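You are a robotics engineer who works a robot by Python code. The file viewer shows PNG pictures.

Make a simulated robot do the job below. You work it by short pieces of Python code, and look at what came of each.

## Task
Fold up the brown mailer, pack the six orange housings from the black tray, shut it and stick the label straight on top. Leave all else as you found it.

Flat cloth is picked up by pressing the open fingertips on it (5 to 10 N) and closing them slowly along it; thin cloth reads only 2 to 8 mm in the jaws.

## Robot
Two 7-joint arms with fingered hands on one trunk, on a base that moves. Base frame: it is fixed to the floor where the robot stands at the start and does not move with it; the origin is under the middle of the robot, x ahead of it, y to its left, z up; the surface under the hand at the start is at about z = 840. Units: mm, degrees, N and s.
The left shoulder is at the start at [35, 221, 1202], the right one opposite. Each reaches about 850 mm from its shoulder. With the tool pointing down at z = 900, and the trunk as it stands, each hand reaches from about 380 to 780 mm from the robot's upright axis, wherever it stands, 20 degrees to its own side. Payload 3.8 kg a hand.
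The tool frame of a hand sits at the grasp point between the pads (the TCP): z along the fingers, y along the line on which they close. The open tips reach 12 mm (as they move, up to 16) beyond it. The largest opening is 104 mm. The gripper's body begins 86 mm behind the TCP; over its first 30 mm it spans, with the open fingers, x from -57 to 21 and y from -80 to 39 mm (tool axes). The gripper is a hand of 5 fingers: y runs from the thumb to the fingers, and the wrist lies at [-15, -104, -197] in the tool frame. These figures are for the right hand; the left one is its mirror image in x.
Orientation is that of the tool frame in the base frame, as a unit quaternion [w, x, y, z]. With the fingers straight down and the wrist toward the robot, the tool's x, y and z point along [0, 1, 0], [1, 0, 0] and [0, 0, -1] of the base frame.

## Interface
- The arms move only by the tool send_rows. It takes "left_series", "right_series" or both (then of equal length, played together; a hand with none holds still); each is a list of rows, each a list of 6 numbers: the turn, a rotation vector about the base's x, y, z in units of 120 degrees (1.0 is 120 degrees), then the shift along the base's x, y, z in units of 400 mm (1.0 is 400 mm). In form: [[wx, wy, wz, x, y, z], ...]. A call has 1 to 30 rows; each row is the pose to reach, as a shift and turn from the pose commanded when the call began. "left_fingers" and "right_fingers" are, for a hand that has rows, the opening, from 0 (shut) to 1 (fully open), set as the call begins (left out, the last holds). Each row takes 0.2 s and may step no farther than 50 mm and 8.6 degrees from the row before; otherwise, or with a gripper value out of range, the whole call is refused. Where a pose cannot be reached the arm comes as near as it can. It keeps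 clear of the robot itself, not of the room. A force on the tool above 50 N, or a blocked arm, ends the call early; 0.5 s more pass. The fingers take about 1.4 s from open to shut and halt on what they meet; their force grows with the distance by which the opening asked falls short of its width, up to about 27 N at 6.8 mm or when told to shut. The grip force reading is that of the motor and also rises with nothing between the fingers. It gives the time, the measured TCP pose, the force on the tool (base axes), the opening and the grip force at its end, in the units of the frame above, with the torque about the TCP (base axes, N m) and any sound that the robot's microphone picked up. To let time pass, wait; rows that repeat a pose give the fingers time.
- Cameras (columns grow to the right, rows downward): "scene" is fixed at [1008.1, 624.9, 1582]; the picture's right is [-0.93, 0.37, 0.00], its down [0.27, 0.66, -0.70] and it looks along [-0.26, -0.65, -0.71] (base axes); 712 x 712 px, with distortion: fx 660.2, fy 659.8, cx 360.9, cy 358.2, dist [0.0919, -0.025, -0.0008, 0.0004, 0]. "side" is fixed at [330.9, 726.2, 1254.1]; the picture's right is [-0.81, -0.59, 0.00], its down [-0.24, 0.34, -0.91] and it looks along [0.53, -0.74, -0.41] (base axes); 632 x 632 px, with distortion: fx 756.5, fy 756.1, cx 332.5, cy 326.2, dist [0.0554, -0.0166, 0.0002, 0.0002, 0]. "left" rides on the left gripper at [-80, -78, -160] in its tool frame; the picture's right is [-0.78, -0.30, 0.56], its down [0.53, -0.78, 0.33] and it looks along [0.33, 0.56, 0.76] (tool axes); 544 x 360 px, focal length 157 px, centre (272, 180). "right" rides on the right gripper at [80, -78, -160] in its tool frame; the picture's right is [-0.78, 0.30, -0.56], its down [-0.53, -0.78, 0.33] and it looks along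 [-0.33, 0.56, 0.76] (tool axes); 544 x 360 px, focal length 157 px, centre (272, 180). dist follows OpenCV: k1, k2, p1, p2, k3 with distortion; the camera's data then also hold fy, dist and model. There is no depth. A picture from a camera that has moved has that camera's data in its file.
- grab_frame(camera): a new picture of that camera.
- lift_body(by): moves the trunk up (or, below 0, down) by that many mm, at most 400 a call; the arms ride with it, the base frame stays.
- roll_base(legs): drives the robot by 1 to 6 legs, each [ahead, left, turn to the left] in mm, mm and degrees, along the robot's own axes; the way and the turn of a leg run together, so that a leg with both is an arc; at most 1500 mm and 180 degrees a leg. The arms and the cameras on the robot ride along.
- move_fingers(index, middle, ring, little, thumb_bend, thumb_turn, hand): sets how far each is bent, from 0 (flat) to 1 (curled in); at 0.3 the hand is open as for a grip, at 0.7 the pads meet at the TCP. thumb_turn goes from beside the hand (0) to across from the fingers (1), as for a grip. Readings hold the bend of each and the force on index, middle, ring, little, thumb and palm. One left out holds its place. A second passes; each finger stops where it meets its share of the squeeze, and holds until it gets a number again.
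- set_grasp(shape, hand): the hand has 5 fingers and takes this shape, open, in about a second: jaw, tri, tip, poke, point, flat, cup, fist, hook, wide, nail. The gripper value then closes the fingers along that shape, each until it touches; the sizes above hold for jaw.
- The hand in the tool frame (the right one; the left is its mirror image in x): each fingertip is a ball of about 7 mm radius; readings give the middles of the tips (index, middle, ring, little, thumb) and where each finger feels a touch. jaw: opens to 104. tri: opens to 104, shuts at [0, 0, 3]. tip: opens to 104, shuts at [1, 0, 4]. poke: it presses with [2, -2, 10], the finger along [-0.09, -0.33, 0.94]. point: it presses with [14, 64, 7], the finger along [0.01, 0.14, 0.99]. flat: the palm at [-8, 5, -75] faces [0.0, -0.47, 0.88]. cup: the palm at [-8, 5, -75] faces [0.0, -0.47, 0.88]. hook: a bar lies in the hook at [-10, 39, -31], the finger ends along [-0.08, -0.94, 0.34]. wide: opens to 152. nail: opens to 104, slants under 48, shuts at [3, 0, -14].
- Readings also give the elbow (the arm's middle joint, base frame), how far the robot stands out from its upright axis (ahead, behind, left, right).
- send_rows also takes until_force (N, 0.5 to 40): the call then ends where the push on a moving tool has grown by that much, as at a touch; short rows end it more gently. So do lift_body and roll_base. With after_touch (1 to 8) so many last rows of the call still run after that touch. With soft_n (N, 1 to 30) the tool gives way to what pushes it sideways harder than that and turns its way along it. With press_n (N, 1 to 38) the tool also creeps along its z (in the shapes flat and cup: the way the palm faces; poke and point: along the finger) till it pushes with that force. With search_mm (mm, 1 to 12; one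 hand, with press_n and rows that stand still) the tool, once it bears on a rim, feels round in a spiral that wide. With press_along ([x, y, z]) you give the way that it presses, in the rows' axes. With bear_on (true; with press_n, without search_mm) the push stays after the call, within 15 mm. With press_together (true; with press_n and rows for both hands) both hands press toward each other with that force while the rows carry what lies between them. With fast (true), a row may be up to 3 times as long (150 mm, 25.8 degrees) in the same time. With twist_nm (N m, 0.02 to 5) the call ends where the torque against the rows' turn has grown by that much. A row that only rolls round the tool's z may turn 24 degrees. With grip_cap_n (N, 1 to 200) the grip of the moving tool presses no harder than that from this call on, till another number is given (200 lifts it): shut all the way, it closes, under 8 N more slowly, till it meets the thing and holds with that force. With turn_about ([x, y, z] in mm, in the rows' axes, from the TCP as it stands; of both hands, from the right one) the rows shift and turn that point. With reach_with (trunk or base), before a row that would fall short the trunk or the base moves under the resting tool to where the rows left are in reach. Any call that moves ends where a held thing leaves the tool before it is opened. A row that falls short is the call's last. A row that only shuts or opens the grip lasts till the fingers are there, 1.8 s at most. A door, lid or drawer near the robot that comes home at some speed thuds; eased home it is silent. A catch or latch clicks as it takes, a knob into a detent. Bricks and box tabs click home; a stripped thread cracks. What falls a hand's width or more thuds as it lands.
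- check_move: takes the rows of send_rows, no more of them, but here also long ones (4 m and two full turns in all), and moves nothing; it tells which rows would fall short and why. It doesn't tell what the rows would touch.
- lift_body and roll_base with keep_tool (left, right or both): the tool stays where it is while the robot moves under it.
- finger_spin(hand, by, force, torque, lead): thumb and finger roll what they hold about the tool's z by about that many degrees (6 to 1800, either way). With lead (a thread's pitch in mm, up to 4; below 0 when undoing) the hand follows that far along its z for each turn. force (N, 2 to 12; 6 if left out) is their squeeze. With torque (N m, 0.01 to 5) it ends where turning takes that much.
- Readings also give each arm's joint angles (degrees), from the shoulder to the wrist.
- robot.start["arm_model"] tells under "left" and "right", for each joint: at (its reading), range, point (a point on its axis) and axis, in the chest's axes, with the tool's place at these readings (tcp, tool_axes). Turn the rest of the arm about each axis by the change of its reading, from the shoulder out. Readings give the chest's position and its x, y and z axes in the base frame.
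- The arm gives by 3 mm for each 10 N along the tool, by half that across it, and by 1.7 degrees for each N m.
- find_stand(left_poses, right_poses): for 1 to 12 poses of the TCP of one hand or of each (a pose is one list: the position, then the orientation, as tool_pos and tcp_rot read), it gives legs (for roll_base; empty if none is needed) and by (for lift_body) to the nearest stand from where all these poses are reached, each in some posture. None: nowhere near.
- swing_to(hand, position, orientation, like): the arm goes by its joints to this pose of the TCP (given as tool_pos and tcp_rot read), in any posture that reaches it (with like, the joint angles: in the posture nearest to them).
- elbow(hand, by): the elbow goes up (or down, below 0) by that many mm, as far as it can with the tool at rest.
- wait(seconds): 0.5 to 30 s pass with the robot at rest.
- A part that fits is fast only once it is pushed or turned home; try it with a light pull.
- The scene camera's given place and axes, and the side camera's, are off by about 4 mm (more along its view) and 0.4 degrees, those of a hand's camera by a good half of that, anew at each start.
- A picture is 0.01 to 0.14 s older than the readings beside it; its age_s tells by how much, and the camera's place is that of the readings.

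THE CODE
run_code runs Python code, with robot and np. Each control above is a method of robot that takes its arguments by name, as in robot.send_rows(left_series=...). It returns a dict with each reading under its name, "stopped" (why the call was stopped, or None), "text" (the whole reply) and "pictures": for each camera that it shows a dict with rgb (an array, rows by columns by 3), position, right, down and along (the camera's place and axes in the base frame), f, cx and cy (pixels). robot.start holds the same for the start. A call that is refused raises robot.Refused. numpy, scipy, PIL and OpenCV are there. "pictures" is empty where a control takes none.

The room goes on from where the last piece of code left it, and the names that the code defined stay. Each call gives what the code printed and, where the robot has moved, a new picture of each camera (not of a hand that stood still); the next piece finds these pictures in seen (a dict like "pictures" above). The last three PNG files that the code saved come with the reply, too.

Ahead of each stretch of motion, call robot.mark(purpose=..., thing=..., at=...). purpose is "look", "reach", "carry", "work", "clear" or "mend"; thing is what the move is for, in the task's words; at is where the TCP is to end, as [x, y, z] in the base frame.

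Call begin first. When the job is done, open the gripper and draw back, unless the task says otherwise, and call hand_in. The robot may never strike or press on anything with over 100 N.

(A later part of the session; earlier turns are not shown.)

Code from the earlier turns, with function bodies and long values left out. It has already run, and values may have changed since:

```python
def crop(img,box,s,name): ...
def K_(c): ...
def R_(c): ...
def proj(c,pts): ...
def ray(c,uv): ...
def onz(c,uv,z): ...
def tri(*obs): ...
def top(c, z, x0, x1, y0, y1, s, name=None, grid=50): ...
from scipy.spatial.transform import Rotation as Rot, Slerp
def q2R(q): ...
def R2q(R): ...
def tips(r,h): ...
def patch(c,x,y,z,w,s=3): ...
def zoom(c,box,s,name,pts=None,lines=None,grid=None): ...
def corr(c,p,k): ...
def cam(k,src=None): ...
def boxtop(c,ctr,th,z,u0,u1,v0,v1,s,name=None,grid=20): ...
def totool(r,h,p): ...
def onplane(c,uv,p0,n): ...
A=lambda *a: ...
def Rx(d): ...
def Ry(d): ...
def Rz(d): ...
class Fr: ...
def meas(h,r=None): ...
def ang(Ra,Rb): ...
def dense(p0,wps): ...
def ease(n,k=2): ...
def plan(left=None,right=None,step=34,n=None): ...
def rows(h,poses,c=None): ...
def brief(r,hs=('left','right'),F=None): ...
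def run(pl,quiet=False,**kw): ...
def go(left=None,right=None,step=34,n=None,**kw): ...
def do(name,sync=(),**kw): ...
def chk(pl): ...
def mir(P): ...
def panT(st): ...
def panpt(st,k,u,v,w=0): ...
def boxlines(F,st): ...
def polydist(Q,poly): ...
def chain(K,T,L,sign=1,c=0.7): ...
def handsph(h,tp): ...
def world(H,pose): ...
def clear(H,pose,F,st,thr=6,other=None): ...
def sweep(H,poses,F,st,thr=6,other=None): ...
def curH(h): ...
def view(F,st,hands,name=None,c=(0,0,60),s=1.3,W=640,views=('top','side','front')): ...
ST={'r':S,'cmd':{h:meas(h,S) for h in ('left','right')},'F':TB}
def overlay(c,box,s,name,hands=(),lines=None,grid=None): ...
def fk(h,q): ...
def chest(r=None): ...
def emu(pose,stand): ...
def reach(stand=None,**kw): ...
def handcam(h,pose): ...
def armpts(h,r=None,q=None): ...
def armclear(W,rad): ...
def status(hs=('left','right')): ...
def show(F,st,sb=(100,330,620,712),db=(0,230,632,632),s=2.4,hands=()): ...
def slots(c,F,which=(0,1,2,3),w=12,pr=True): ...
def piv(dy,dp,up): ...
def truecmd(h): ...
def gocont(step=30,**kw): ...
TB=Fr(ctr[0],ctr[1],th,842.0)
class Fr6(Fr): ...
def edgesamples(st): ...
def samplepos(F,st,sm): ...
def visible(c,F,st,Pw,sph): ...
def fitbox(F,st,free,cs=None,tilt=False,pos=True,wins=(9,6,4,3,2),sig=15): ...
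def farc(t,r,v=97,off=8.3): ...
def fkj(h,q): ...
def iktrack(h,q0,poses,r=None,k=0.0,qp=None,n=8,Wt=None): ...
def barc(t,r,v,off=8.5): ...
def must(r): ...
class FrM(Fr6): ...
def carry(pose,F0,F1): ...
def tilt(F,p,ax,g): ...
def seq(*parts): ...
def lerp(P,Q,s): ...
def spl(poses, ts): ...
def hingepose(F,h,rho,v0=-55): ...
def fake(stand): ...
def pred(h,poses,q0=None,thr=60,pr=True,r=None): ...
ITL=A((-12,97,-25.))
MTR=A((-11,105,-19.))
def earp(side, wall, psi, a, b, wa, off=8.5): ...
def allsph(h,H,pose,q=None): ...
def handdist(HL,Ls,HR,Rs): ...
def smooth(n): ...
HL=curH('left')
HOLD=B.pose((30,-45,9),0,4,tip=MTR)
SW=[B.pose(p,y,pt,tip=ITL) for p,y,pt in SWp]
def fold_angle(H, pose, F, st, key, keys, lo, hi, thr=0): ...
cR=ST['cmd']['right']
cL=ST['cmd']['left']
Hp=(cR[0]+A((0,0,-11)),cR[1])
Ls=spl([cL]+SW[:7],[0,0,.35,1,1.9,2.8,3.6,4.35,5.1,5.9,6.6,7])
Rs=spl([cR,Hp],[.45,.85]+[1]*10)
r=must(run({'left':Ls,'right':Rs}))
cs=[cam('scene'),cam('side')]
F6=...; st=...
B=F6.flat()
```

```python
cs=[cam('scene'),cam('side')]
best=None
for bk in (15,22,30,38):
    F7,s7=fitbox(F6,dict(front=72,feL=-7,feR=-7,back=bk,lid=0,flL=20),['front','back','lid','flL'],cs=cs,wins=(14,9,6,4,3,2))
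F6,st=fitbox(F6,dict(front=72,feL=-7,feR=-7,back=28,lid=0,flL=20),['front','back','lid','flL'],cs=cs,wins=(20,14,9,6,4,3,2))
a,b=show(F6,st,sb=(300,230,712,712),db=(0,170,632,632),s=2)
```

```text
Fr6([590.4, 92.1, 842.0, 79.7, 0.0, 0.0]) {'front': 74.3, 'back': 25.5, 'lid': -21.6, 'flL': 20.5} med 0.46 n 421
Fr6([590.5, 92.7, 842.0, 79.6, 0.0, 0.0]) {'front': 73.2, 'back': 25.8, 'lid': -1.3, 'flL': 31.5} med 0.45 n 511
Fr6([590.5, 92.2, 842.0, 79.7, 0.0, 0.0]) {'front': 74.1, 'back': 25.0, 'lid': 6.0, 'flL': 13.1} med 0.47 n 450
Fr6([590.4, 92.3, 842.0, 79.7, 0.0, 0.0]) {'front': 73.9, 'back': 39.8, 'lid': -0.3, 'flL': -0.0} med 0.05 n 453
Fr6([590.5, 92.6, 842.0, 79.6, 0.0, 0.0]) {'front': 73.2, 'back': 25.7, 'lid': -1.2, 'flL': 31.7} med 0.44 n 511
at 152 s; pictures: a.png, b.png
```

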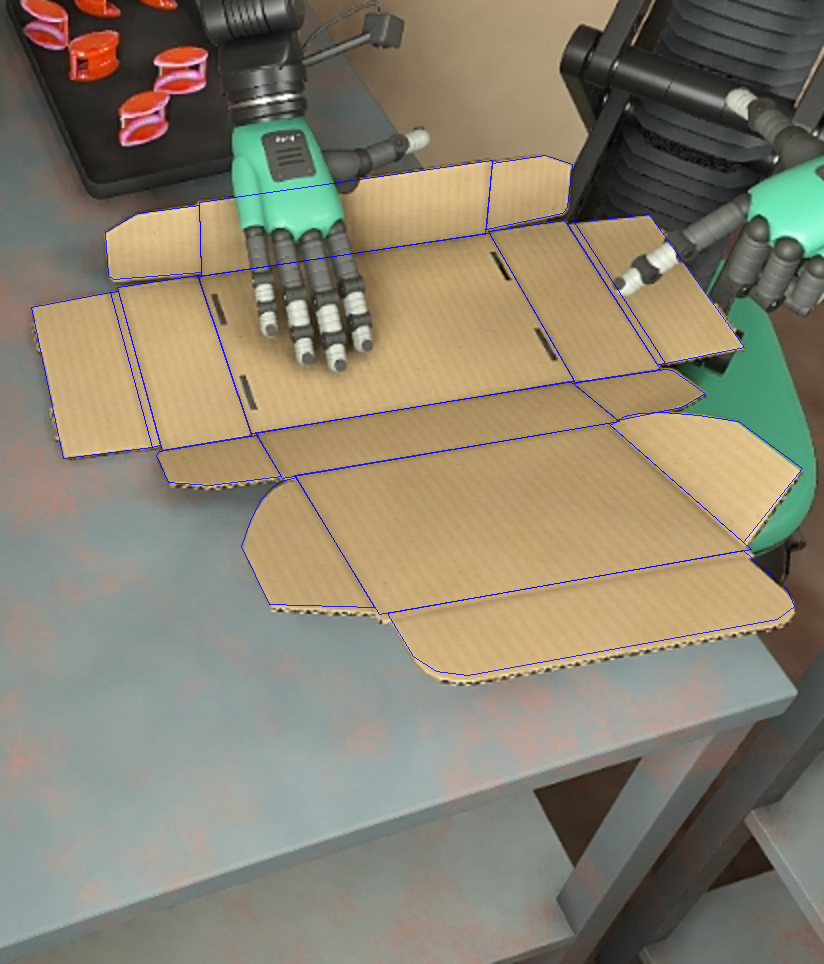

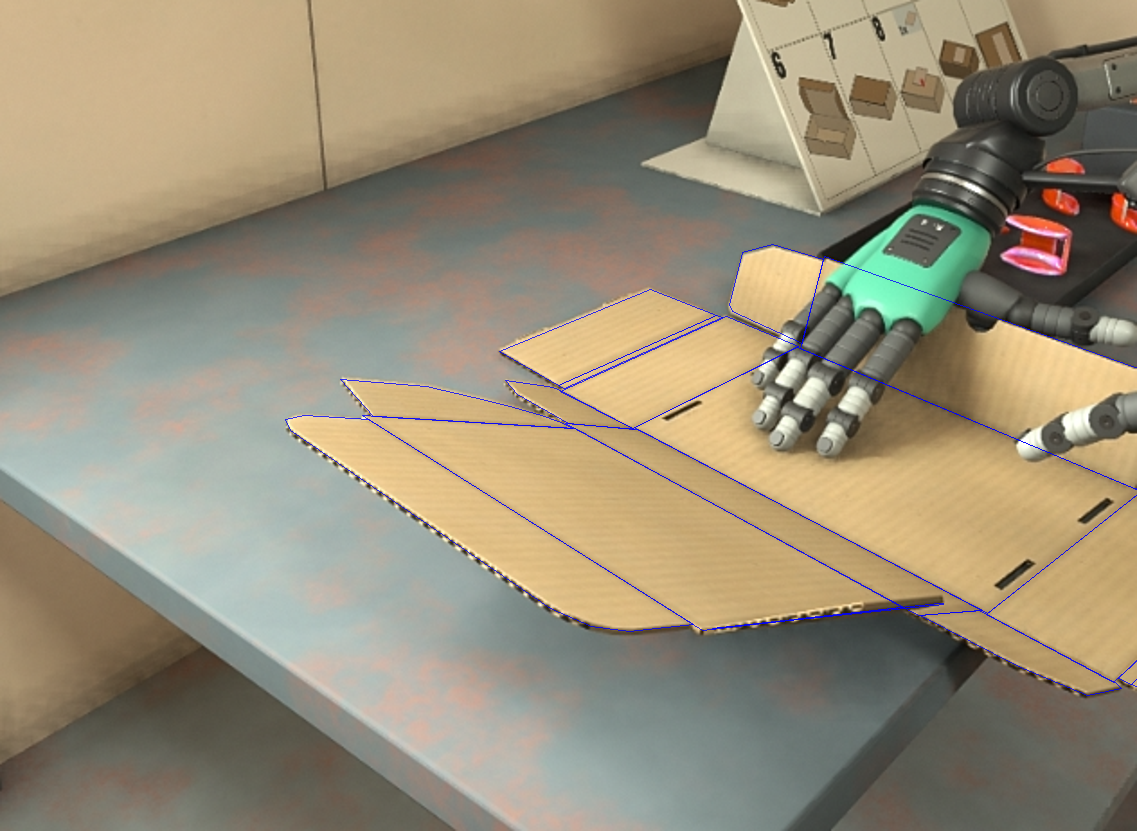

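```python
B=F6.flat(); ST['F']=B; cL=ST['cmd']['left']; cR=ST['cmd']['right']
print(np.round(B.inv(cL[0]+cL[1]@ITL)))
AP=[B.pose(p,y,pt,tip=ITL) for p,y,pt in (((125,178,82),-76,6),((168,190,42),-66,6),((186,150,22),-66,10),((188,90,24),-68,13))]
print(sweep(HL,[cL]+AP,B,st,thr=10)); ql=pred('left',AP)
SWp=[(barc(32,106,88,14),-72,14),(barc(46,102,88,12),-77,13),(barc(61,100,88,11),-82,11),(barc(76,100,88,10),-86,9),(barc(91,100,88),-88,7),(barc(106,100,88),-88,5),(barc(121,100,88),-86,4),(barc(135,100,88),-84,3),(barc(148,100,88),-82,3)]
SW=[B.pose(p,y,pt,tip=ITL) for p,y,pt in SWp]; pred('left',SW,ql)
HRn=curH('right'); pR=meas('right')
for (p,y,pt),P in zip(SWp,SW):
    t0=max(0,np.degrees(np.arctan2(p[2],p[0]-76.5)))
    t=fold_angle(HL,P,B,st,'back',('flL','lid','back'),t0,170)
    print(np.round(p),round(t),clear(HL,P,B,dict(st,back=t),thr=9),handdist(HL,[P],HRn,[pR]))
print(clear(HRn,pR,B,dict(st,back=146),thr=5))
```

```text
[ 74. 125. 101.]
near: {'indexP-lid': (9.4, 4), 'indexM-lid': (2.7, 4), 'indexD-lid': (6.2, 4), 'indexP-flL': (-1.4, 4), 'indexM-flL': (0.8, 4), 'indexD-flL': (6.2, 4)}
{('indexP', 'lid'): (9.4, 4), ('indexM', 'lid'): (2.7, 4), ('indexD', 'lid'): (6.2, 4), ('indexP', 'flL'): (-1.4, 4), ('indexM', 'flL'): (0.8, 4), ('indexD', 'flL'): (6.2, 4)}
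  left q_end [36, 32, -39, 85, 35, -43, 11] margin [91, 55, 108, 32, 115, 57, 153] {'board2': 54, 'board3': 53}
  left q_end [40, 33, -50, 108, 36, -67, 19] margin [103, 56, 97, 36, 108, 48, 153] {'board3': 47}
[174.  88.  45.] 40 {('indexP', 'lid'): 9.0, ('indexM', 'lid'): 3.2, ('indexD', 'lid'): 7.6, ('indexP', 'flL'): 0.7, ('indexM', 'flL'): 2.3, ('indexD', 'flL'): 7.8} [178]
[156.  88.  66.] 53 {('indexM', 'lid'): 1.4, ('indexD', 'lid'): 4.3, ('indexP', 'flL'): 0.9, ('indexM', 'flL'): 1.3, ('indexD', 'flL'): 4.5} [169]
[135.  88.  83.] 66 {('indexM', 'lid'): 0.5, ('indexD', 'lid'): 2.6, ('indexP', 'flL'): 2.1, ('indexM', 'flL'): 0.5, ('indexD', 'flL'): 2.7} [161]
[110.  88.  96.] 79 {('indexM', 'lid'): 0.7, ('indexD', 'lid'): 2.0, ('indexP', 'flL'): 4.6, ('indexM', 'flL'): 0.7, ('indexD', 'flL'): 2.1} [152]
[ 83.  88. 101.] 93 {('indexM', 'lid'): 0.9, ('indexD', 'lid'): 1.4, ('indexP', 'flL'): 7.0, ('indexM', 'flL'): 0.9, ('indexD', 'flL'): 1.6} [142]
[57. 88. 99.] 107 {('indexM', 'lid'): 1.8, ('indexD', 'lid'): 1.1, ('indexM', 'flL'): 2.1, ('indexD', 'flL'): 2.6} [129]
[32. 88. 91.] 122 {('indexM', 'lid'): 4.3, ('indexD', 'lid'): 0.9, ('indexM', 'flL'): 4.6, ('indexD', 'flL'): 5.1} [115]
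[12. 88. 78.] 136 {('indexM', 'lid'): 6.6, ('indexD', 'lid'): 0.8, ('indexM', 'flL'): 6.9, ('indexD', 'flL'): 7.4} [103]
[-4. 88. 61.] 149 {('indexM', 'lid'): 8.5, ('indexD', 'lid'): 0.7, ('indexM', 'flL'): 8.8, ('indexD', 'flL'): 8.5} [95]
{('indexD', 'base'): -1.0, ('middleD', 'base'): -1.2, ('ringD', 'base'): -1.1, ('palm', 'front'): -3.5, ('wrist', 'tuck'): -2.1, ('motor', 'tuck'): -2.1, ('indexD', 'table'): 0.8, ('middleD', 'table'): 0.6, ('ringD', 'table'): 0.7}
at 152 s; pictures: none, as the robot has not moved
```

```python
AP=[B.pose(p,y,pt,tip=ITL) for p,y,pt in (((125,178,82),-76,7),((168,190,42),-66,9),((184,150,25),-67,15),((186,90,27),-70,20))]
SWp=[(barc(32,106,88,14),-75,21),(barc(46,102,88,12),-80,19),(barc(61,100,88,11),-84,16),(barc(76,100,88,10),-87,12),(barc(91,100,88),-88,8),(barc(106,100,88),-88,5),(barc(121,100,88),-86,4),(barc(135,100,88),-84,3),(barc(148,100,88),-82,3)]
SW=[B.pose(p,y,pt,tip=ITL) for p,y,pt in SWp]
print(sweep(HL,[cL]+AP,B,st,thr=6)); pred('left',AP+SW)
for (p,y,pt),P in list(zip(SWp,SW))[:4]:
    t=fold_angle(HL,P,B,st,'back',('flL','lid','back'),np.degrees(np.arctan2(p[2],p[0]-76.5)),170); print(round(t),clear(HL,P,B,dict(st,back=t),thr=6))
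tipc=cR[0]+cR[1]@MTR; dR=Rot.from_rotvec(B.R@A((0,1,0))*np.radians(1.5)).as_matrix()
Hp=(tipc+A((0,0,-5))+dR@(cR[0]-tipc),dR@cR[1]); print(B.inv(Hp[0]+Hp[1]@A((-15,-104,-197)))-B.inv(cR[0]+cR[1]@A((-15,-104,-197))))
La_=spl([cL]+AP,[.2,.6,1.05,1.55,2.05,2.7,3.25,3.7,4]); Lb_=spl([AP[-1]]+SW,[.8,1.7,2.6,3.5,4.4,5.3,6.2,7.1,7.9,8.5,8.9,9])
robot.mark(purpose='mend',thing='back wall of the mailer, pushed by the lid itself',at=list(map(float,SW[-1][0])))
r=must(run({'left':La_+Lb_,'right':spl([cR,Hp],[.2,.5,.8]+[1]*18)}))
print(np.round(B.inv(tips(r,'right'))),r['right_finger forces'],np.round(B.inv(tips(r,'left')[0])))
F6,st=fitbox(B,dict(st,back=140,lid=3,flL=30),['front','back','lid','tuck'],wins=(14,9,6,4,3,2)); print(TB.inv(F6.o),F6.th+4.83)
a,b=show(F6,st,sb=(280,130,712,512),db=(230,150,632,632),s=2.4)
```

```text
near: {'indexM-lid': (2.8, 4), 'indexD-lid': (4.9, 4), 'indexP-flL': (2.8, 4), 'indexM-flL': (2.8, 4), 'indexD-flL': (4.9, 4)}
{('indexM', 'lid'): (2.8, 4), ('indexD', 'lid'): (4.9, 4), ('indexP', 'flL'): (2.8, 4), ('indexM', 'flL'): (2.8, 4), ('indexD', 'flL'): (4.9, 4)}
  left q_end [43, 35, -54, 108, 37, -65, 22] margin [88, 56, 93, 32, 104, 50, 150] {'board2': 47, 'board3': 34}
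36 {('indexM', 'lid'): 0.6, ('indexD', 'lid'): 2.7, ('indexP', 'flL'): 1.4, ('indexM', 'flL'): 0.6, ('indexD', 'flL'): 2.7}
51 {('indexM', 'lid'): 0.9, ('indexD', 'lid'): 2.6, ('indexP', 'flL'): 2.5, ('indexM', 'flL'): 0.9, ('indexD', 'flL'): 2.6}
65 {('indexM', 'lid'): 0.8, ('indexD', 'lid'): 2.0, ('indexP', 'flL'): 3.7, ('indexM', 'flL'): 0.8, ('indexD', 'flL'): 2.0}
79 {('indexM', 'lid'): 1.6, ('indexD', 'lid'): 2.5, ('indexM', 'flL'): 1.6, ('indexD', 'flL'): 2.5}
[ 4.35 -0.    0.72]
t 157.2 stopped: None
  left tcp [ -5.06 181.39  35.6 ] err [ 0.16 -2.9   4.44] 1.3deg F [ 2.57 -3.49  4.5 ] gap 156.0 ff [5.6, 0.1, 0.0, 0.0, 0.0, 0.0] elb [ 41. 621. 175.]
  right tcp [-72.76 -37.66 -27.2 ] err [ 4.55 -3.57 14.31] 3.6deg F [ 1.5  -1.55 20.6 ] gap 168.4 ff [2.8, 8.2, 2.4, 0.1, 5.3, 2.8] elb [-488.   91.  204.]
   left_touch : [[-15.9, 99.0, -25.1], None, None, None, None]
   right_touch : [[13.0, 93.7, -17.7], [-8.9, 107.0, -15.6], [-30.4, 96.1, -17.0], None, [23.8, -16.4, -88.2]]
   left joints allow a turn about the tool's z of : [180.0, -100.0]
   right joints allow a turn about the tool's z of : [150.0, -40.0]
   stops so far : 2
[[  18.  -21.    5.]
 [  32.  -43.    5.]
 [  22.  -65.    5.]
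 [   1.  -90.   17.]
 [-133.   68.   60.]] [2.8, 8.2, 2.4, 0.1, 5.3, 2.8] [-4. 84. 72.]
Fr6([590.6, 93.7, 842.0, 79.7, 0.0, 0.0]) {'front': 72.7, 'back': 136.2, 'lid': 11.5, 'tuck': -2.4} med 0.04 n 362
[-172.78  -80.78    0.  ] 84.52693557261293
at 157 s; pictures: scene, left, side, a.png, b.png
```

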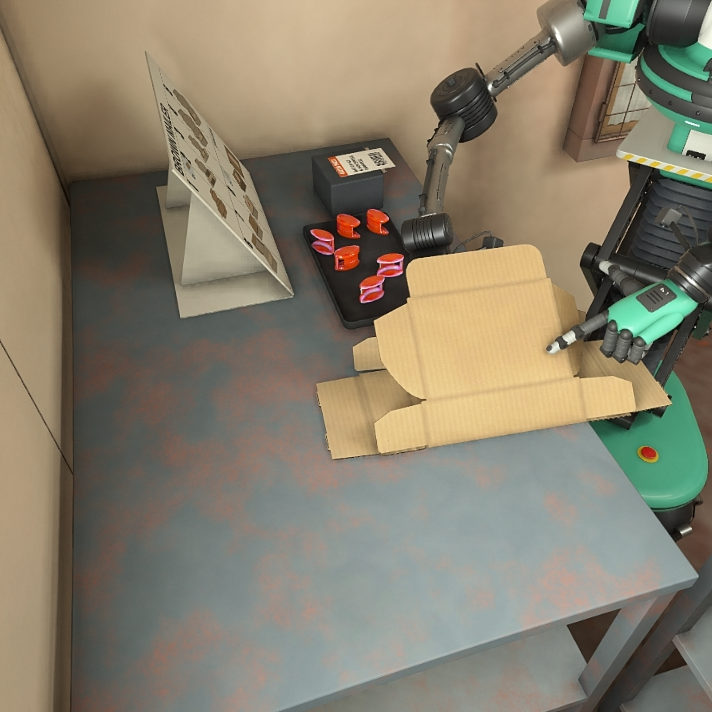

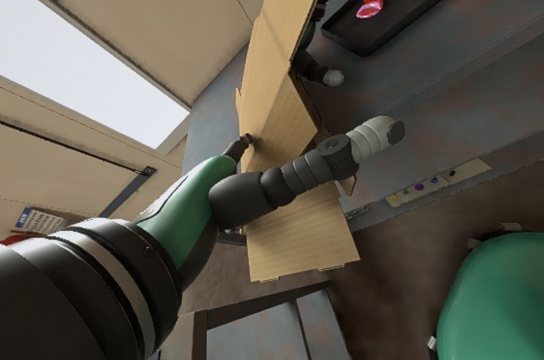

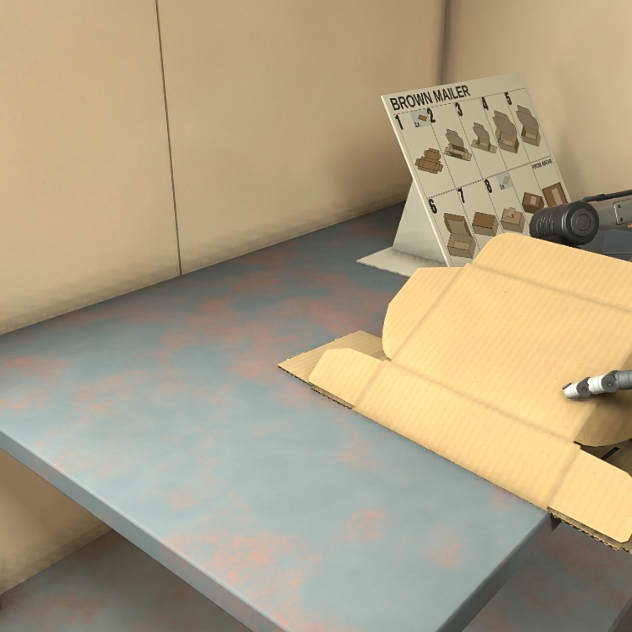

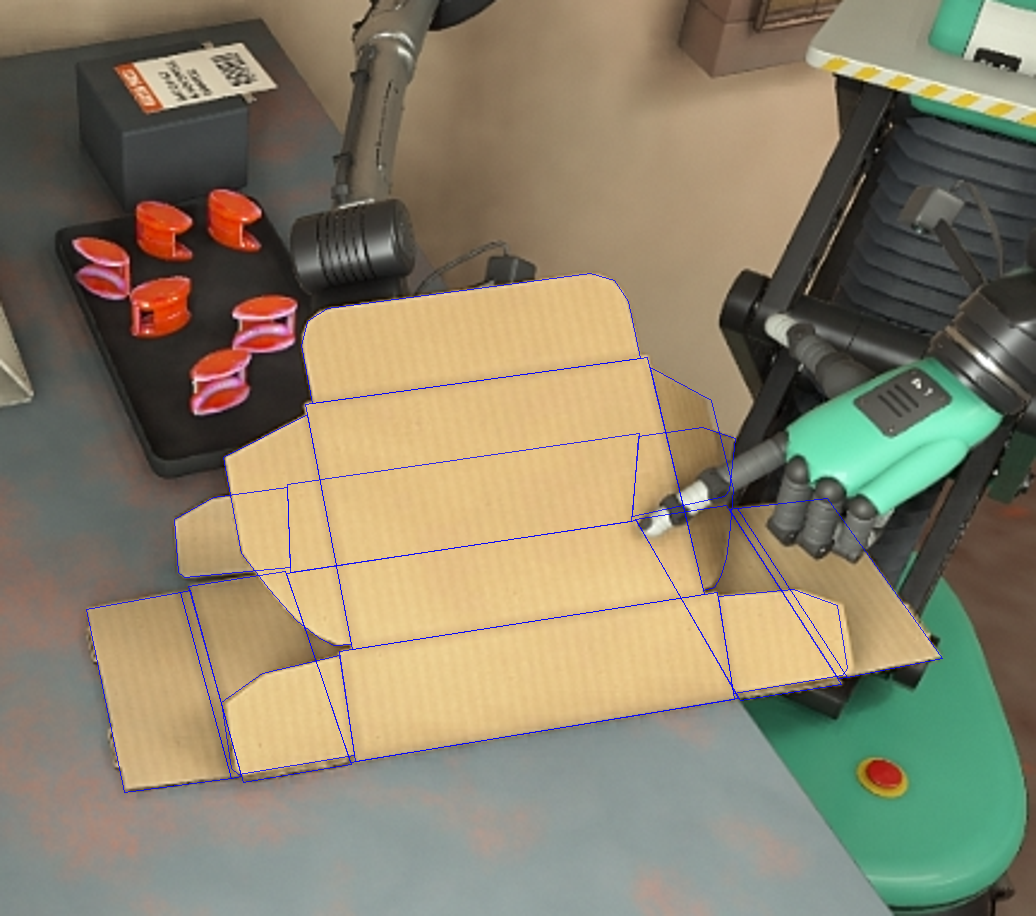

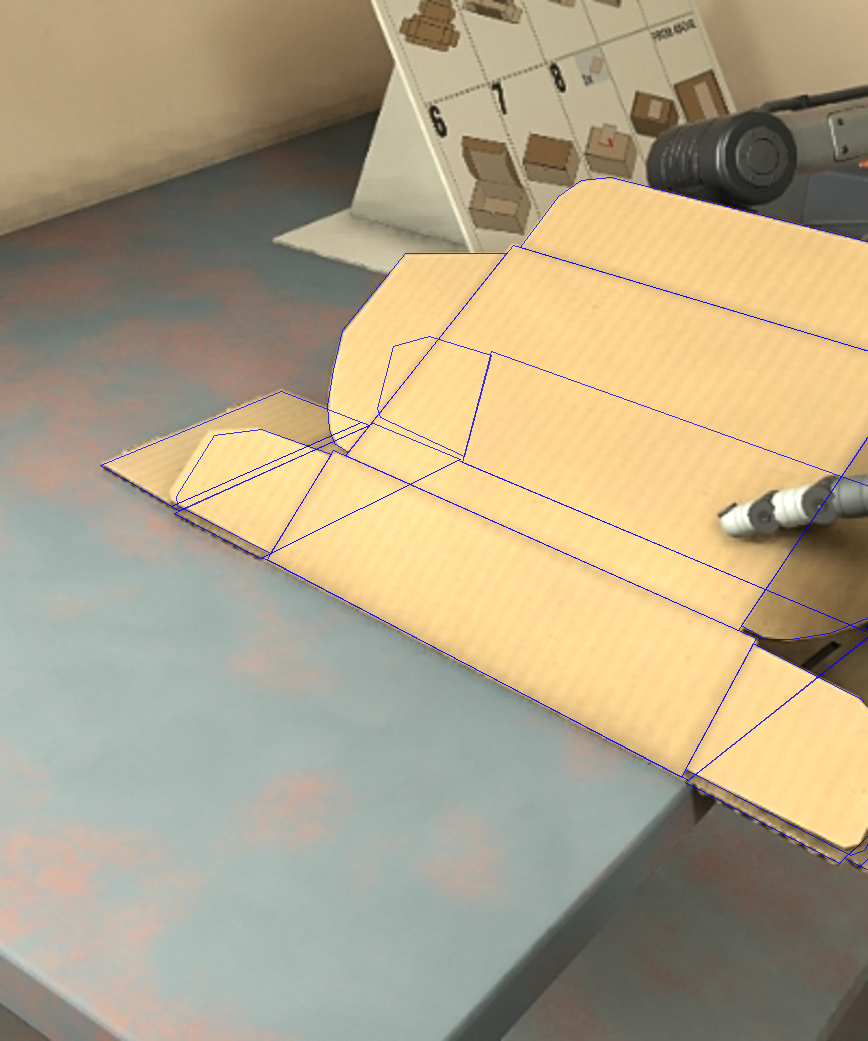

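```python
robot.mark(purpose='work',thing='back wall of the mailer, held to set the crease',at=list(map(float,ST['cmd']['left'][0])))
for s in (1,4):
    r=do('wait',seconds=s); print(r['clock'],r['left_mean force'] if 'left_mean force' in r else r['left_force'],r['left_finger forces'],r['left_fingertips'][0],r.get('right_mean force'),r['right_finger forces'])
F6,st=fitbox(F6,st,['back','lid','tuck','beR','beL'],wins=(6,4,3,2))
```

```text
158.2 [3.63, 1.68, 6.41] [7.3, 0.1, 0.0, 0.0, 0.0, 0.0] [-11.3, 96.2, -25.6] [2.32, 0.39, 20.41] [2.8, 8.0, 2.3, 0.1, 5.4, 2.6]
162.2 [2.03, 1.73, 4.66] [6.4, 0.0, 0.1, 0.0, 0.0, 0.0] [-11.3, 96.2, -25.6] [2.59, -0.27, 19.71] [2.8, 8.1, 2.3, 0.0, 5.4, 2.8]
Fr6([590.7, 93.7, 842.0, 79.7, 0.0, 0.0]) {'back': 139.1, 'lid': 8.1, 'tuck': -3.0, 'beR': -9.2, 'beL': -10.3} med 0.05 n 369
at 162 s; pictures: scene, side
```

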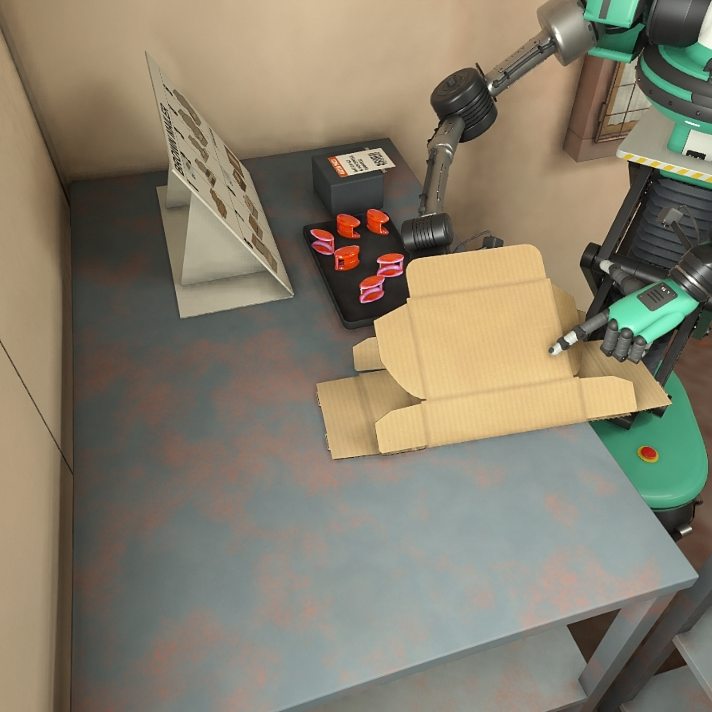

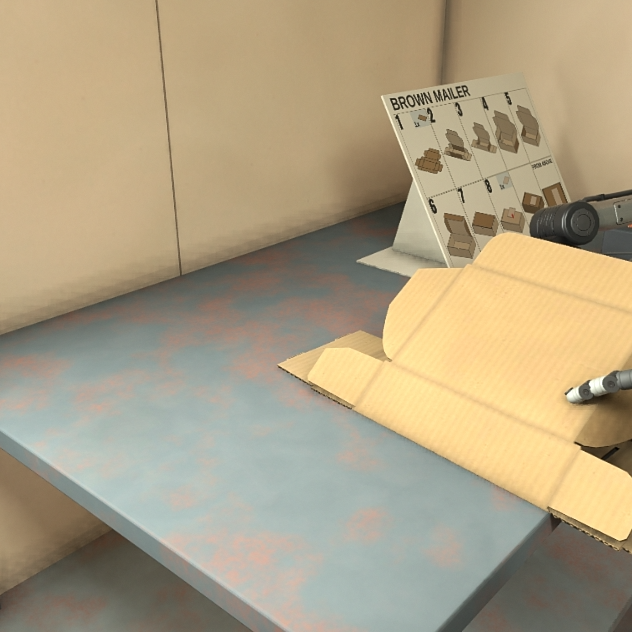

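```python
cL=ST['cmd']['left']
P=B.pose(barc(155,98,86),-82,1,tip=ITL)
robot.mark(purpose='work',thing='back wall of the mailer',at=list(map(float,P[0])))
r=must(run({'left':spl([cL,P],[.3,.65,.9,1,1])}))
print(r['left_finger forces'],np.round(B.inv(tips(r,'left')[0])),r['right_finger forces'])
F6,st=fitbox(F6,dict(st,back=143,lid=3,beR=-15,beL=-15),['back','lid','tuck','beR','beL'],wins=(9,6,4,3,2))
```

```text
t 163.7 stopped: None
  left tcp [ -8.69 185.71  26.5 ] err [1.59 2.43 3.07] 2.3deg F [4.6  3.18 4.6 ] gap 156.5 ff [6.3, 0.0, 0.0, 0.0, 0.1, 0.1] elb [ 38. 618. 166.]
   left_touch : [[-18.1, 104.3, -31.0], None, None, None, None]
   right_touch : [[13.3, 92.9, -17.4], [-9.6, 107.7, -15.9], [-31.1, 96.8, -17.1], None, [24.3, -16.0, -87.2]]
   left joints allow a turn about the tool's z of : [180.0, -80.0]
   stops so far : 2
[6.3, 0.0, 0.0, 0.0, 0.1, 0.1] [-6. 82. 68.] [2.9, 8.2, 2.3, 0.0, 5.3, 3.0]
Fr6([590.7, 93.7, 842.0, 79.7, 0.0, 0.0]) {'back': 140.9, 'lid': 6.7, 'tuck': -7.2, 'beR': -14.1, 'beL': -14.4} med 0.04 n 370
at 164 s; pictures: scene, left, side
```

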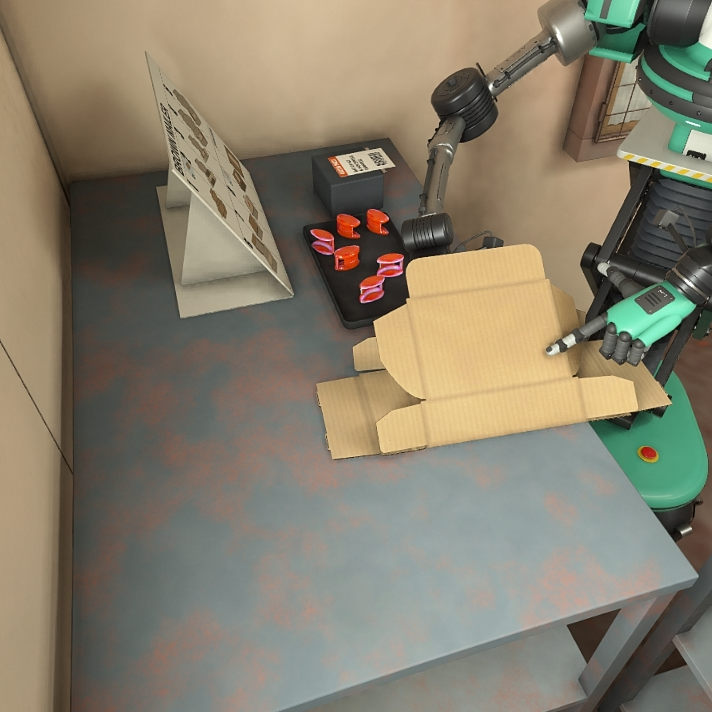

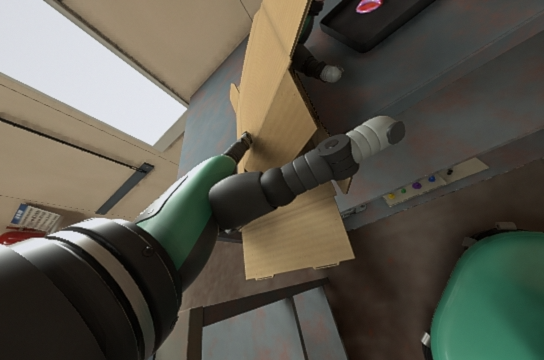

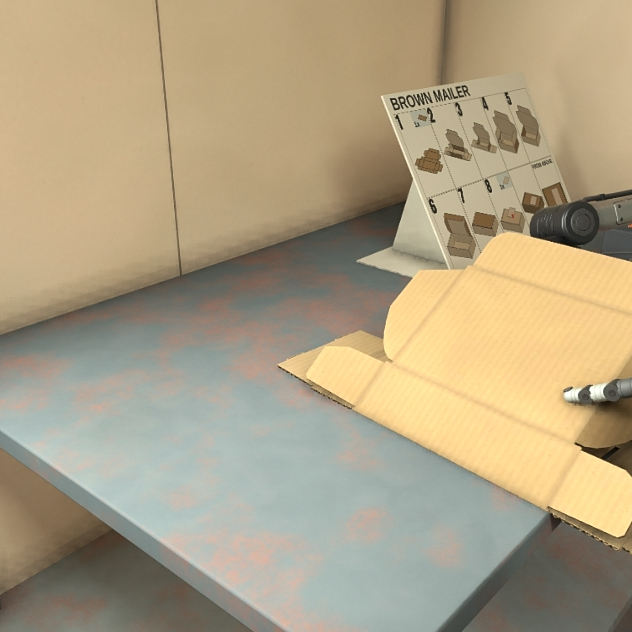

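```python
cL=ST['cmd']['left']
BK=[B.pose(p,y,pt,tip=ITL) for p,y,pt in ((barc(135,100,88),-84,3),(barc(110,100,88),-87,4),(barc(85,100,92),-86,6),(barc(66,98,100,10),-82,6),(barc(52,92,125,12),-80,5))]
pred('left',BK)
robot.mark(purpose='clear',thing='back wall of the mailer',at=list(map(float,BK[-1][0])))
r=must(run({'left':spl([cL]+BK,[.3,.9,1.55,2.2,2.8,3.35,3.85,4.3,4.7,5])}))
cs=[cam('scene'),cam('side')]
for bk in (60,70):
    F7,s7=fitbox(F6,dict(st,back=bk,lid=1,tuck=-2,beR=-6,beL=-6),['back','lid','tuck','beR','beL'],cs=cs,wins=(20,14,9,6,4,3,2))
a,b=show(F7,s7,sb=(280,130,712,612),db=(130,130,632,632),s=2)
```

```text
left q_end [44, 45, -46, 96, 55, -54, 2] margin [110, 59, 95, 37, 108, 50, 155] {'board3': 42}
t 166.8 stopped: None
  left tcp [136.2  219.42  30.3 ] err [-1.81 -0.68 -2.45] 0.5deg F [-0.08  1.    0.4 ] gap 155.2 ff [0.0, 0.0, 0.0, 0.0, 0.0, 0.0] elb [ 64. 660. 202.]
   right_touch : [[13.0, 94.3, -18.5], [-8.7, 107.0, -16.1], [-30.8, 96.3, -16.9], None, [24.2, -16.0, -87.9]]
   left joints allow a turn about the tool's z of : [110.0, -180.0]
   stops so far : 2
Fr6([590.7, 94.6, 842.0, 79.4, 0.0, 0.0]) {'back': 76.0, 'lid': -23.2, 'tuck': 3.8, 'beR': -1.7, 'beL': 0.2} med 0.47 n 337
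Fr6([590.6, 94.4, 842.0, 79.7, 0.0, 0.0]) {'back': 77.7, 'lid': 1.7, 'tuck': -31.2, 'beR': -2.8, 'beL': -2.3} med 0.5 n 381
at 167 s; pictures: scene, left, side, a.png, b.png
```

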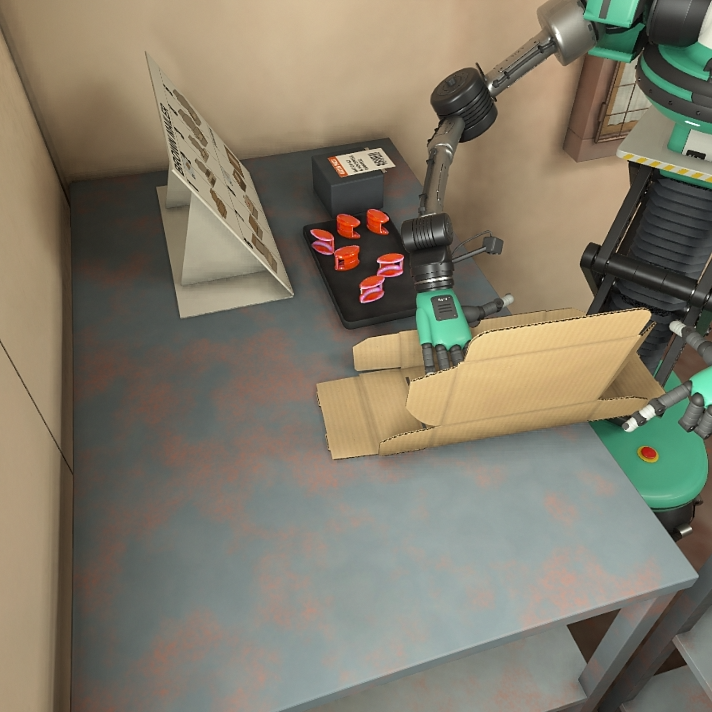

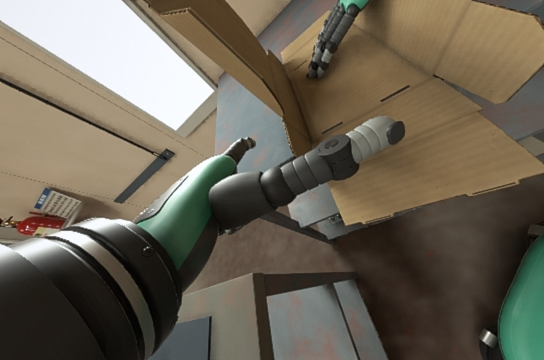

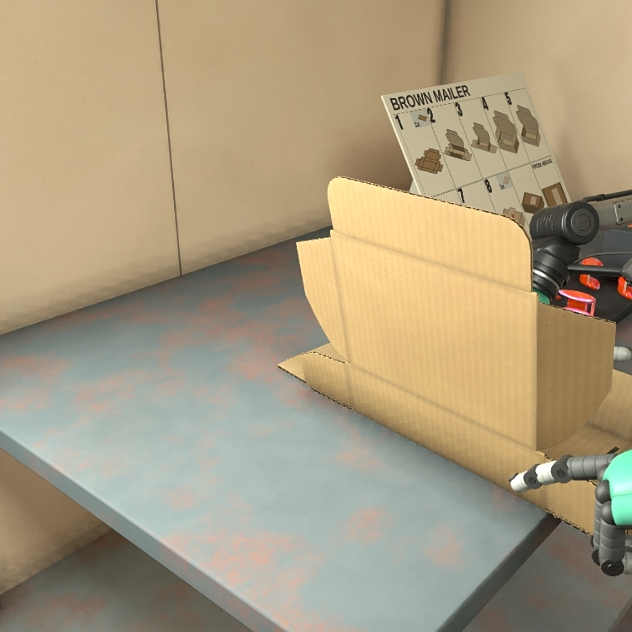

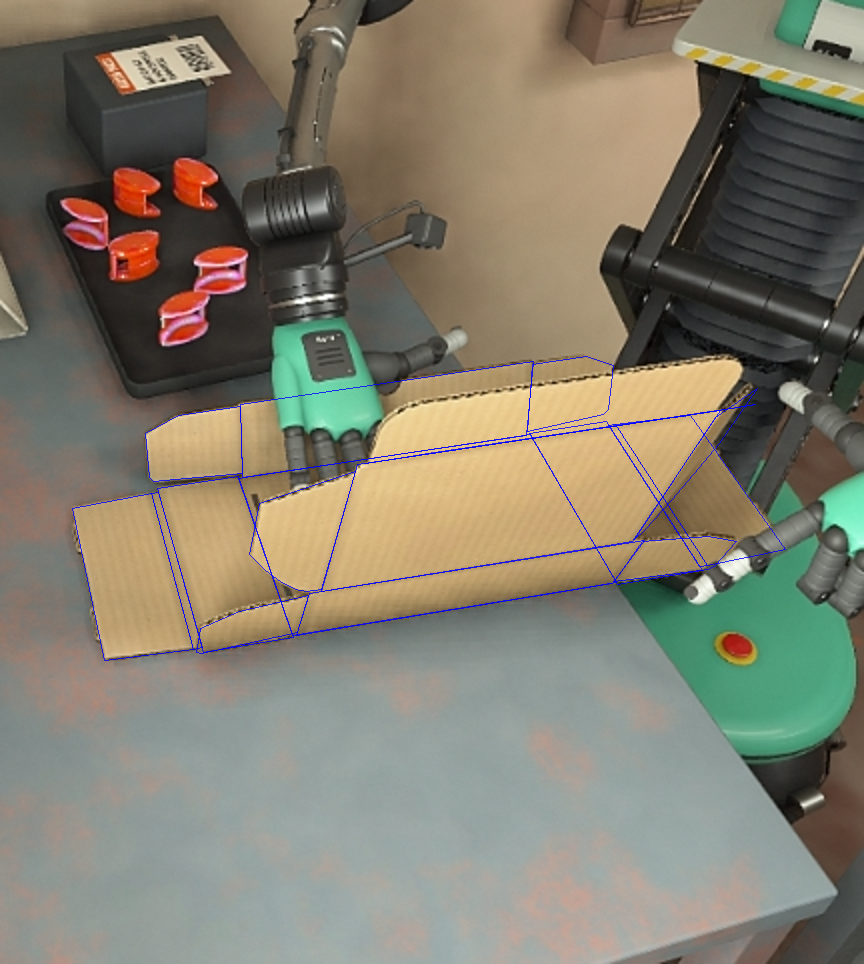

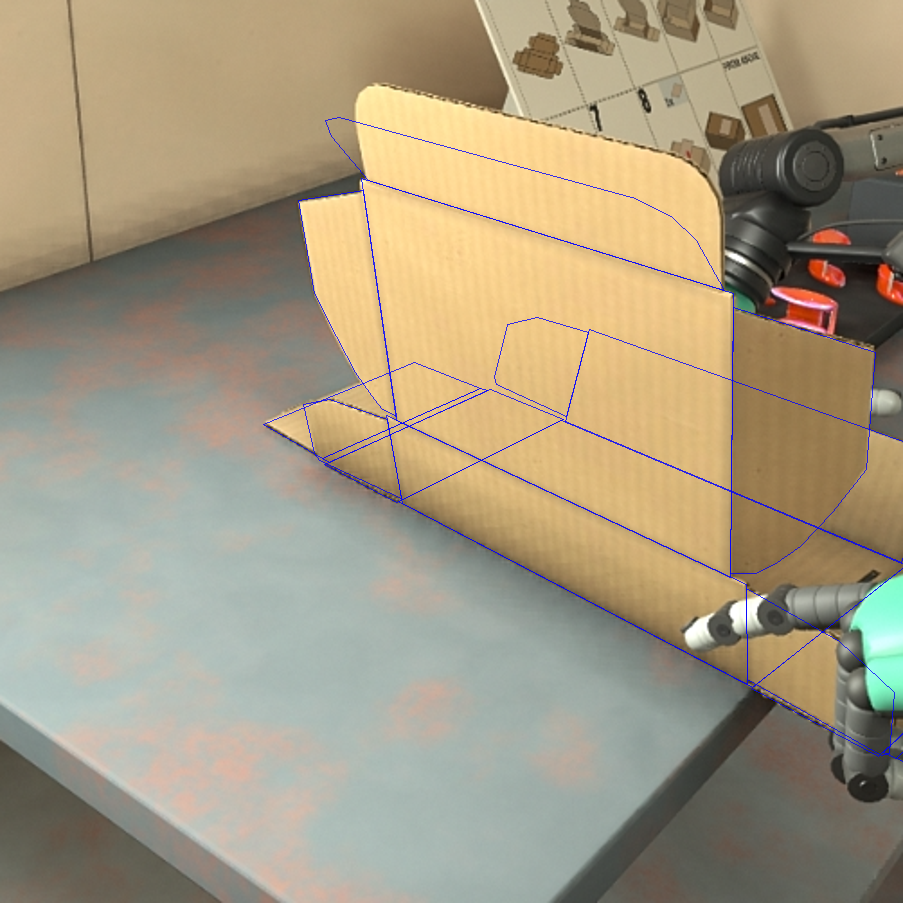

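```python
F6,st=fitbox(F6,dict(st,back=77,lid=1.7,tuck=-2,beR=-2.5,beL=-2.5,flL=31),['front','back','lid','tuck','beR','beL','flL'],cs=cs,wins=(6,4,3,2))
B=F6.flat(); ST['F']=B; cL=ST['cmd']['left']; HL=curH('left'); HRn=curH('right'); pR=meas('right')
EB=[(-12,57,22,-92,-12),(10,57,22,-88,-14),(40,56,20,-80,-17),(70,55,18,-70,-19),(100,55,18,-60,-20),(130,55,18,-50,-20),(155,55,18,-44,-20),(176,55,18,-40,-20)]
PB=[B.pose(earp('L','back',ps,a_,b_,77),y,p,tip=ITL) for ps,a_,b_,y,p in EB]
P0=B.pose((122,172,48),-88,-6,tip=ITL)
print(sweep(HL,[cL,P0,PB[0]],B,st,thr=8))
for e,P in zip(EB,PB): print(e[0],np.round(B.inv(P[0]+P[1]@ITL)),clear(HL,P,B,dict(st,beL=max(e[0],-2.5)),thr=10),handdist(HL,[P],HRn,[pR]))
q=pred('left',[P0]+PB)
TR=[B.pose(p,y,pt,tip=ITL) for p,y,pt in (((25,72,45),-50,-20),((-25,105,85),-62,-17),((-95,165,88),-72,-14),((-112,172,50),-75,-14))]
EF=[(-18,57,24,-76,-14),(10,57,22,-78,-15),(40,56,20,-82,-17),(70,55,18,-85,-19),(100,55,18,-88,-20),(130,55,18,-91,-20),(155,55,18,-94,-20),(176,55,18,-96,-20)]
PF=[B.pose(earp('L','front',ps,a_,b_,74),y,p,tip=ITL) for ps,a_,b_,y,p in EF]
s2=dict(st,beL=92)
print(sweep(HL,TR+PF[:1],B,s2,thr=8))
for e,P in zip(EF,PF): print(e[0],np.round(B.inv(P[0]+P[1]@ITL)),clear(HL,P,B,dict(s2,feL=max(e[0],-7)),thr=10),handdist(HL,[P],HRn,[pR]))
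q=pred('left',TR+PF,q); reach(left=[P0]+PB+TR+PF)
```

```text
Fr6([590.1, 93.8, 842.0, 79.7, 0.0, 0.0]) {'front': 73.3, 'back': 77.1, 'lid': 1.9, 'tuck': -2.7, 'beR': -2.9, 'beL': -2.4, 'flL': 34.0} med 0.07 n 390
near: {'indexP-beL': (7.2, 2), 'indexM-beL': (1.6, 2), 'indexD-beL': (4.7, 2)}
{('indexP', 'beL'): (7.2, 2), ('indexM', 'beL'): (1.6, 2), ('indexD', 'beL'): (4.7, 2)}
-12 [101. 169.  18.] {('indexP', 'beL'): 7.2, ('indexM', 'beL'): 1.5, ('indexD', 'beL'): 4.6} [196]
10 [ 80. 173.  23.] {('indexP', 'beL'): 8.1, ('indexM', 'beL'): -4.1, ('indexD', 'beL'): -2.9} [192]
40 [ 52. 164.  27.] {('indexM', 'beL'): 1.5, ('indexD', 'beL'): 1.0} [177]
70 [ 33. 142.  29.] {('indexM', 'beL'): 5.9, ('indexD', 'beL'): 1.3} [143]
100 [ 26. 114.  31.] {('indexM', 'beL'): 9.8, ('indexD', 'beL'): 1.5} [94]
130 [34. 87. 29.] {('indexD', 'beL'): 1.6} [58]
155 [50. 69. 25.] {('indexD', 'beL'): 1.6, ('palm', 'flL'): 9.3} [58]
176 [69. 61. 21.] {('indexD', 'back'): 5.3, ('indexD', 'beL'): 1.5, ('littleP', 'flL'): -0.8, ('palm', 'flL'): -2.4} [65]
  left q_end [60, 12, -59, 78, 37, -92, 57] margin [110, 35, 88, 39, 99, 21, 115] {'board3': 29}
near: {'indexD-feL': (6.0, 3), 'indexM-feL': (6.8, 4)}
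{('indexD', 'feL'): (6.0, 3), ('indexM', 'feL'): (6.8, 4)}
-18 [-108.  167.   17.] {('indexM', 'feL'): 6.8, ('indexD', 'feL'): 8.2} [97]
10 [-81. 173.  22.] {('indexM', 'feL'): -0.1, ('indexD', 'feL'): 0.4} [109]
40 [-54. 164.  28.] {('indexM', 'feL'): 4.7, ('indexD', 'feL'): 0.9} [114]
70 [-35. 142.  32.] {('indexM', 'feL'): 8.5, ('indexD', 'feL'): 1.3} [112]
100 [-28. 114.  34.] {('indexD', 'feL'): 1.6} [103]
130 [-36.  87.  31.] {('indexD', 'feL'): 1.6} [85]
155 [-52.  69.  27.] {('indexM', 'feL'): 8.6, ('indexD', 'feL'): 1.5} [67]
176 [-70.  61.  22.] {('indexM', 'front'): 8.8, ('indexD', 'front'): 5.0, ('indexM', 'feL'): 5.7, ('indexD', 'feL'): 1.2} [49]
  left q_end [61, 18, -64, 86, 54, -83, 8] margin [109, 38, 81, 18, 109, 16, 120] {}
every row is in reach
left fingertips at the last pose, as now bent (base frame): [[517.0, 36.0, 863.0], [433.0, 82.0, 923.0], [436.0, 97.0, 927.0], [443.0, 106.0, 932.0], [394.0, -28.0, 961.0]]
at 167 s; pictures: scene, side
```

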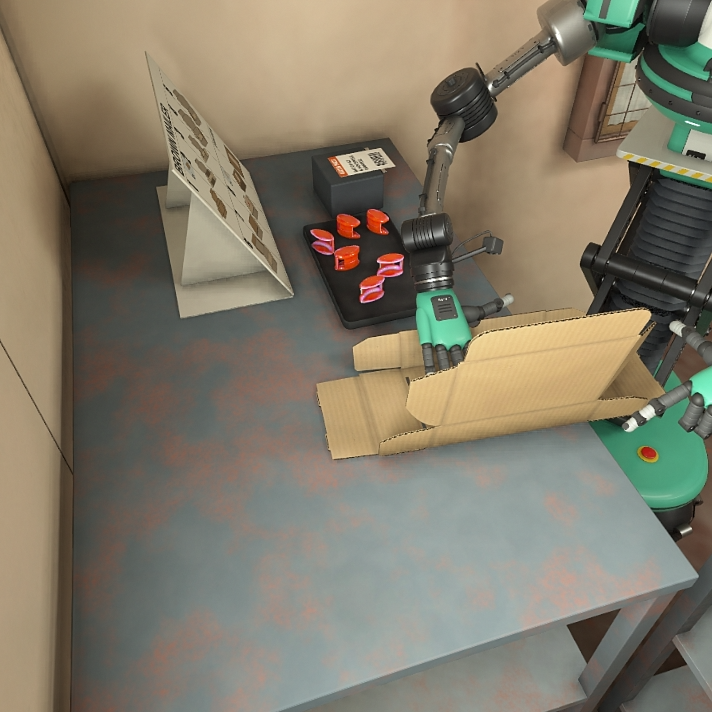

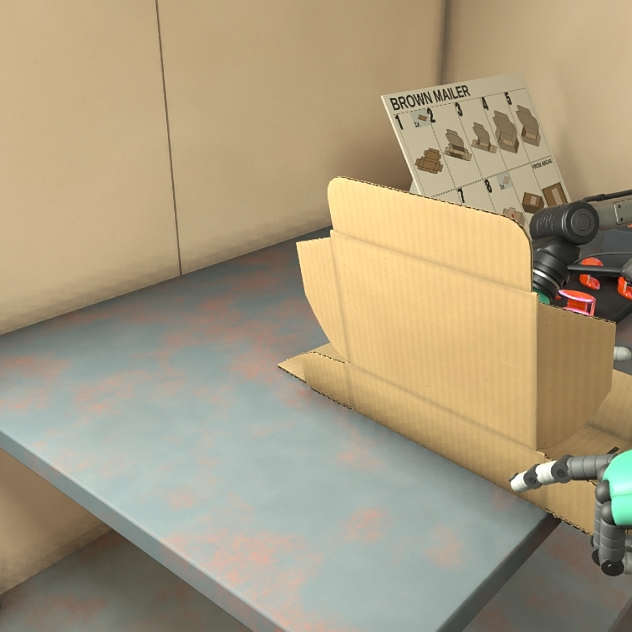

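```python
EB=[(-12,57,22,-92,-12),(10,57,22,-90,-14),(40,56,20,-80,-17),(70,55,18,-69,-19),(100,55,18,-58,-20),(130,55,18,-47,-20),(155,55,18,-39,-19),(172,55,18,-35,-18)]
PB=[B.pose(earp('L','back',ps,a_,b_,77),y,p,tip=ITL) for ps,a_,b_,y,p in EB]
print(clear(HL,PB[-1],B,dict(st,beL=170),thr=8)); pred('left',[P0]+PB)
robot.mark(purpose='work',thing='back left ear of the mailer',at=list(map(float,PB[-1][0])))
Ls=spl([cL,P0]+PB,[.2,.6,1.1,1.6,2.2,2.9,3.6,4.3,5.0,5.65,6.3,6.95,7.6,8.2,8.7,9,9,9])
r=must(run({'left':Ls}))
print(r['left_finger forces'],np.round(B.inv(tips(r,'left')[0])),r['right_finger forces'])
cs=[cam('scene'),cam('side')]
F7,s7=fitbox(F6,dict(st,back=70,beL=160),['back','lid'],cs=cs,wins=(16,9,6,4,3,2))
l=robot.grab_frame(camera='right')['pictures']['right']['rgb']; crop(l,(120,0,400,180),4,'a.png')
```

```text
{('indexD', 'beL'): -0.3}
  left q_end [59, 11, -59, 79, 33, -93, 63] margin [111, 34, 88, 39, 99, 20, 109] {'board3': 29}
t 170.9 stopped: None
  left tcp [-12.   128.51  26.9 ] err [-1.87 -0.88 -1.35] 0.4deg F [-1.78  0.29  1.1 ] gap 159.6 ff [1.2, 0.0, 0.0, 0.0, 0.0, 0.0] elb [  5. 488. 200.]
   left_mean force : [-0.33, -1.01, -0.05]
   left_touch : [[-1.3, 105.4, -26.3], None, None, None, None]
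   right_mean force : [2.66, -0.77, 19.68]
   right_touch : [[13.4, 94.1, -17.5], [-7.4, 106.6, -15.3], [-31.3, 95.9, -17.2], None, [23.9, -15.8, -88.0]]
   left joints allow a turn about the tool's z of : [110.0, -60.0]
   stops so far : 2
[1.2, 0.0, 0.0, 0.0, 0.0, 0.0] [68. 68. 21.] [3.2, 8.2, 2.3, 0.0, 4.5, 3.6]
Fr6([590.1, 93.6, 842.0, 79.6, 0.0, 0.0]) {'back': 62.6, 'lid': 13.7} med 0.47 n 323
at 171 s; pictures: scene, left, side, a.png
```

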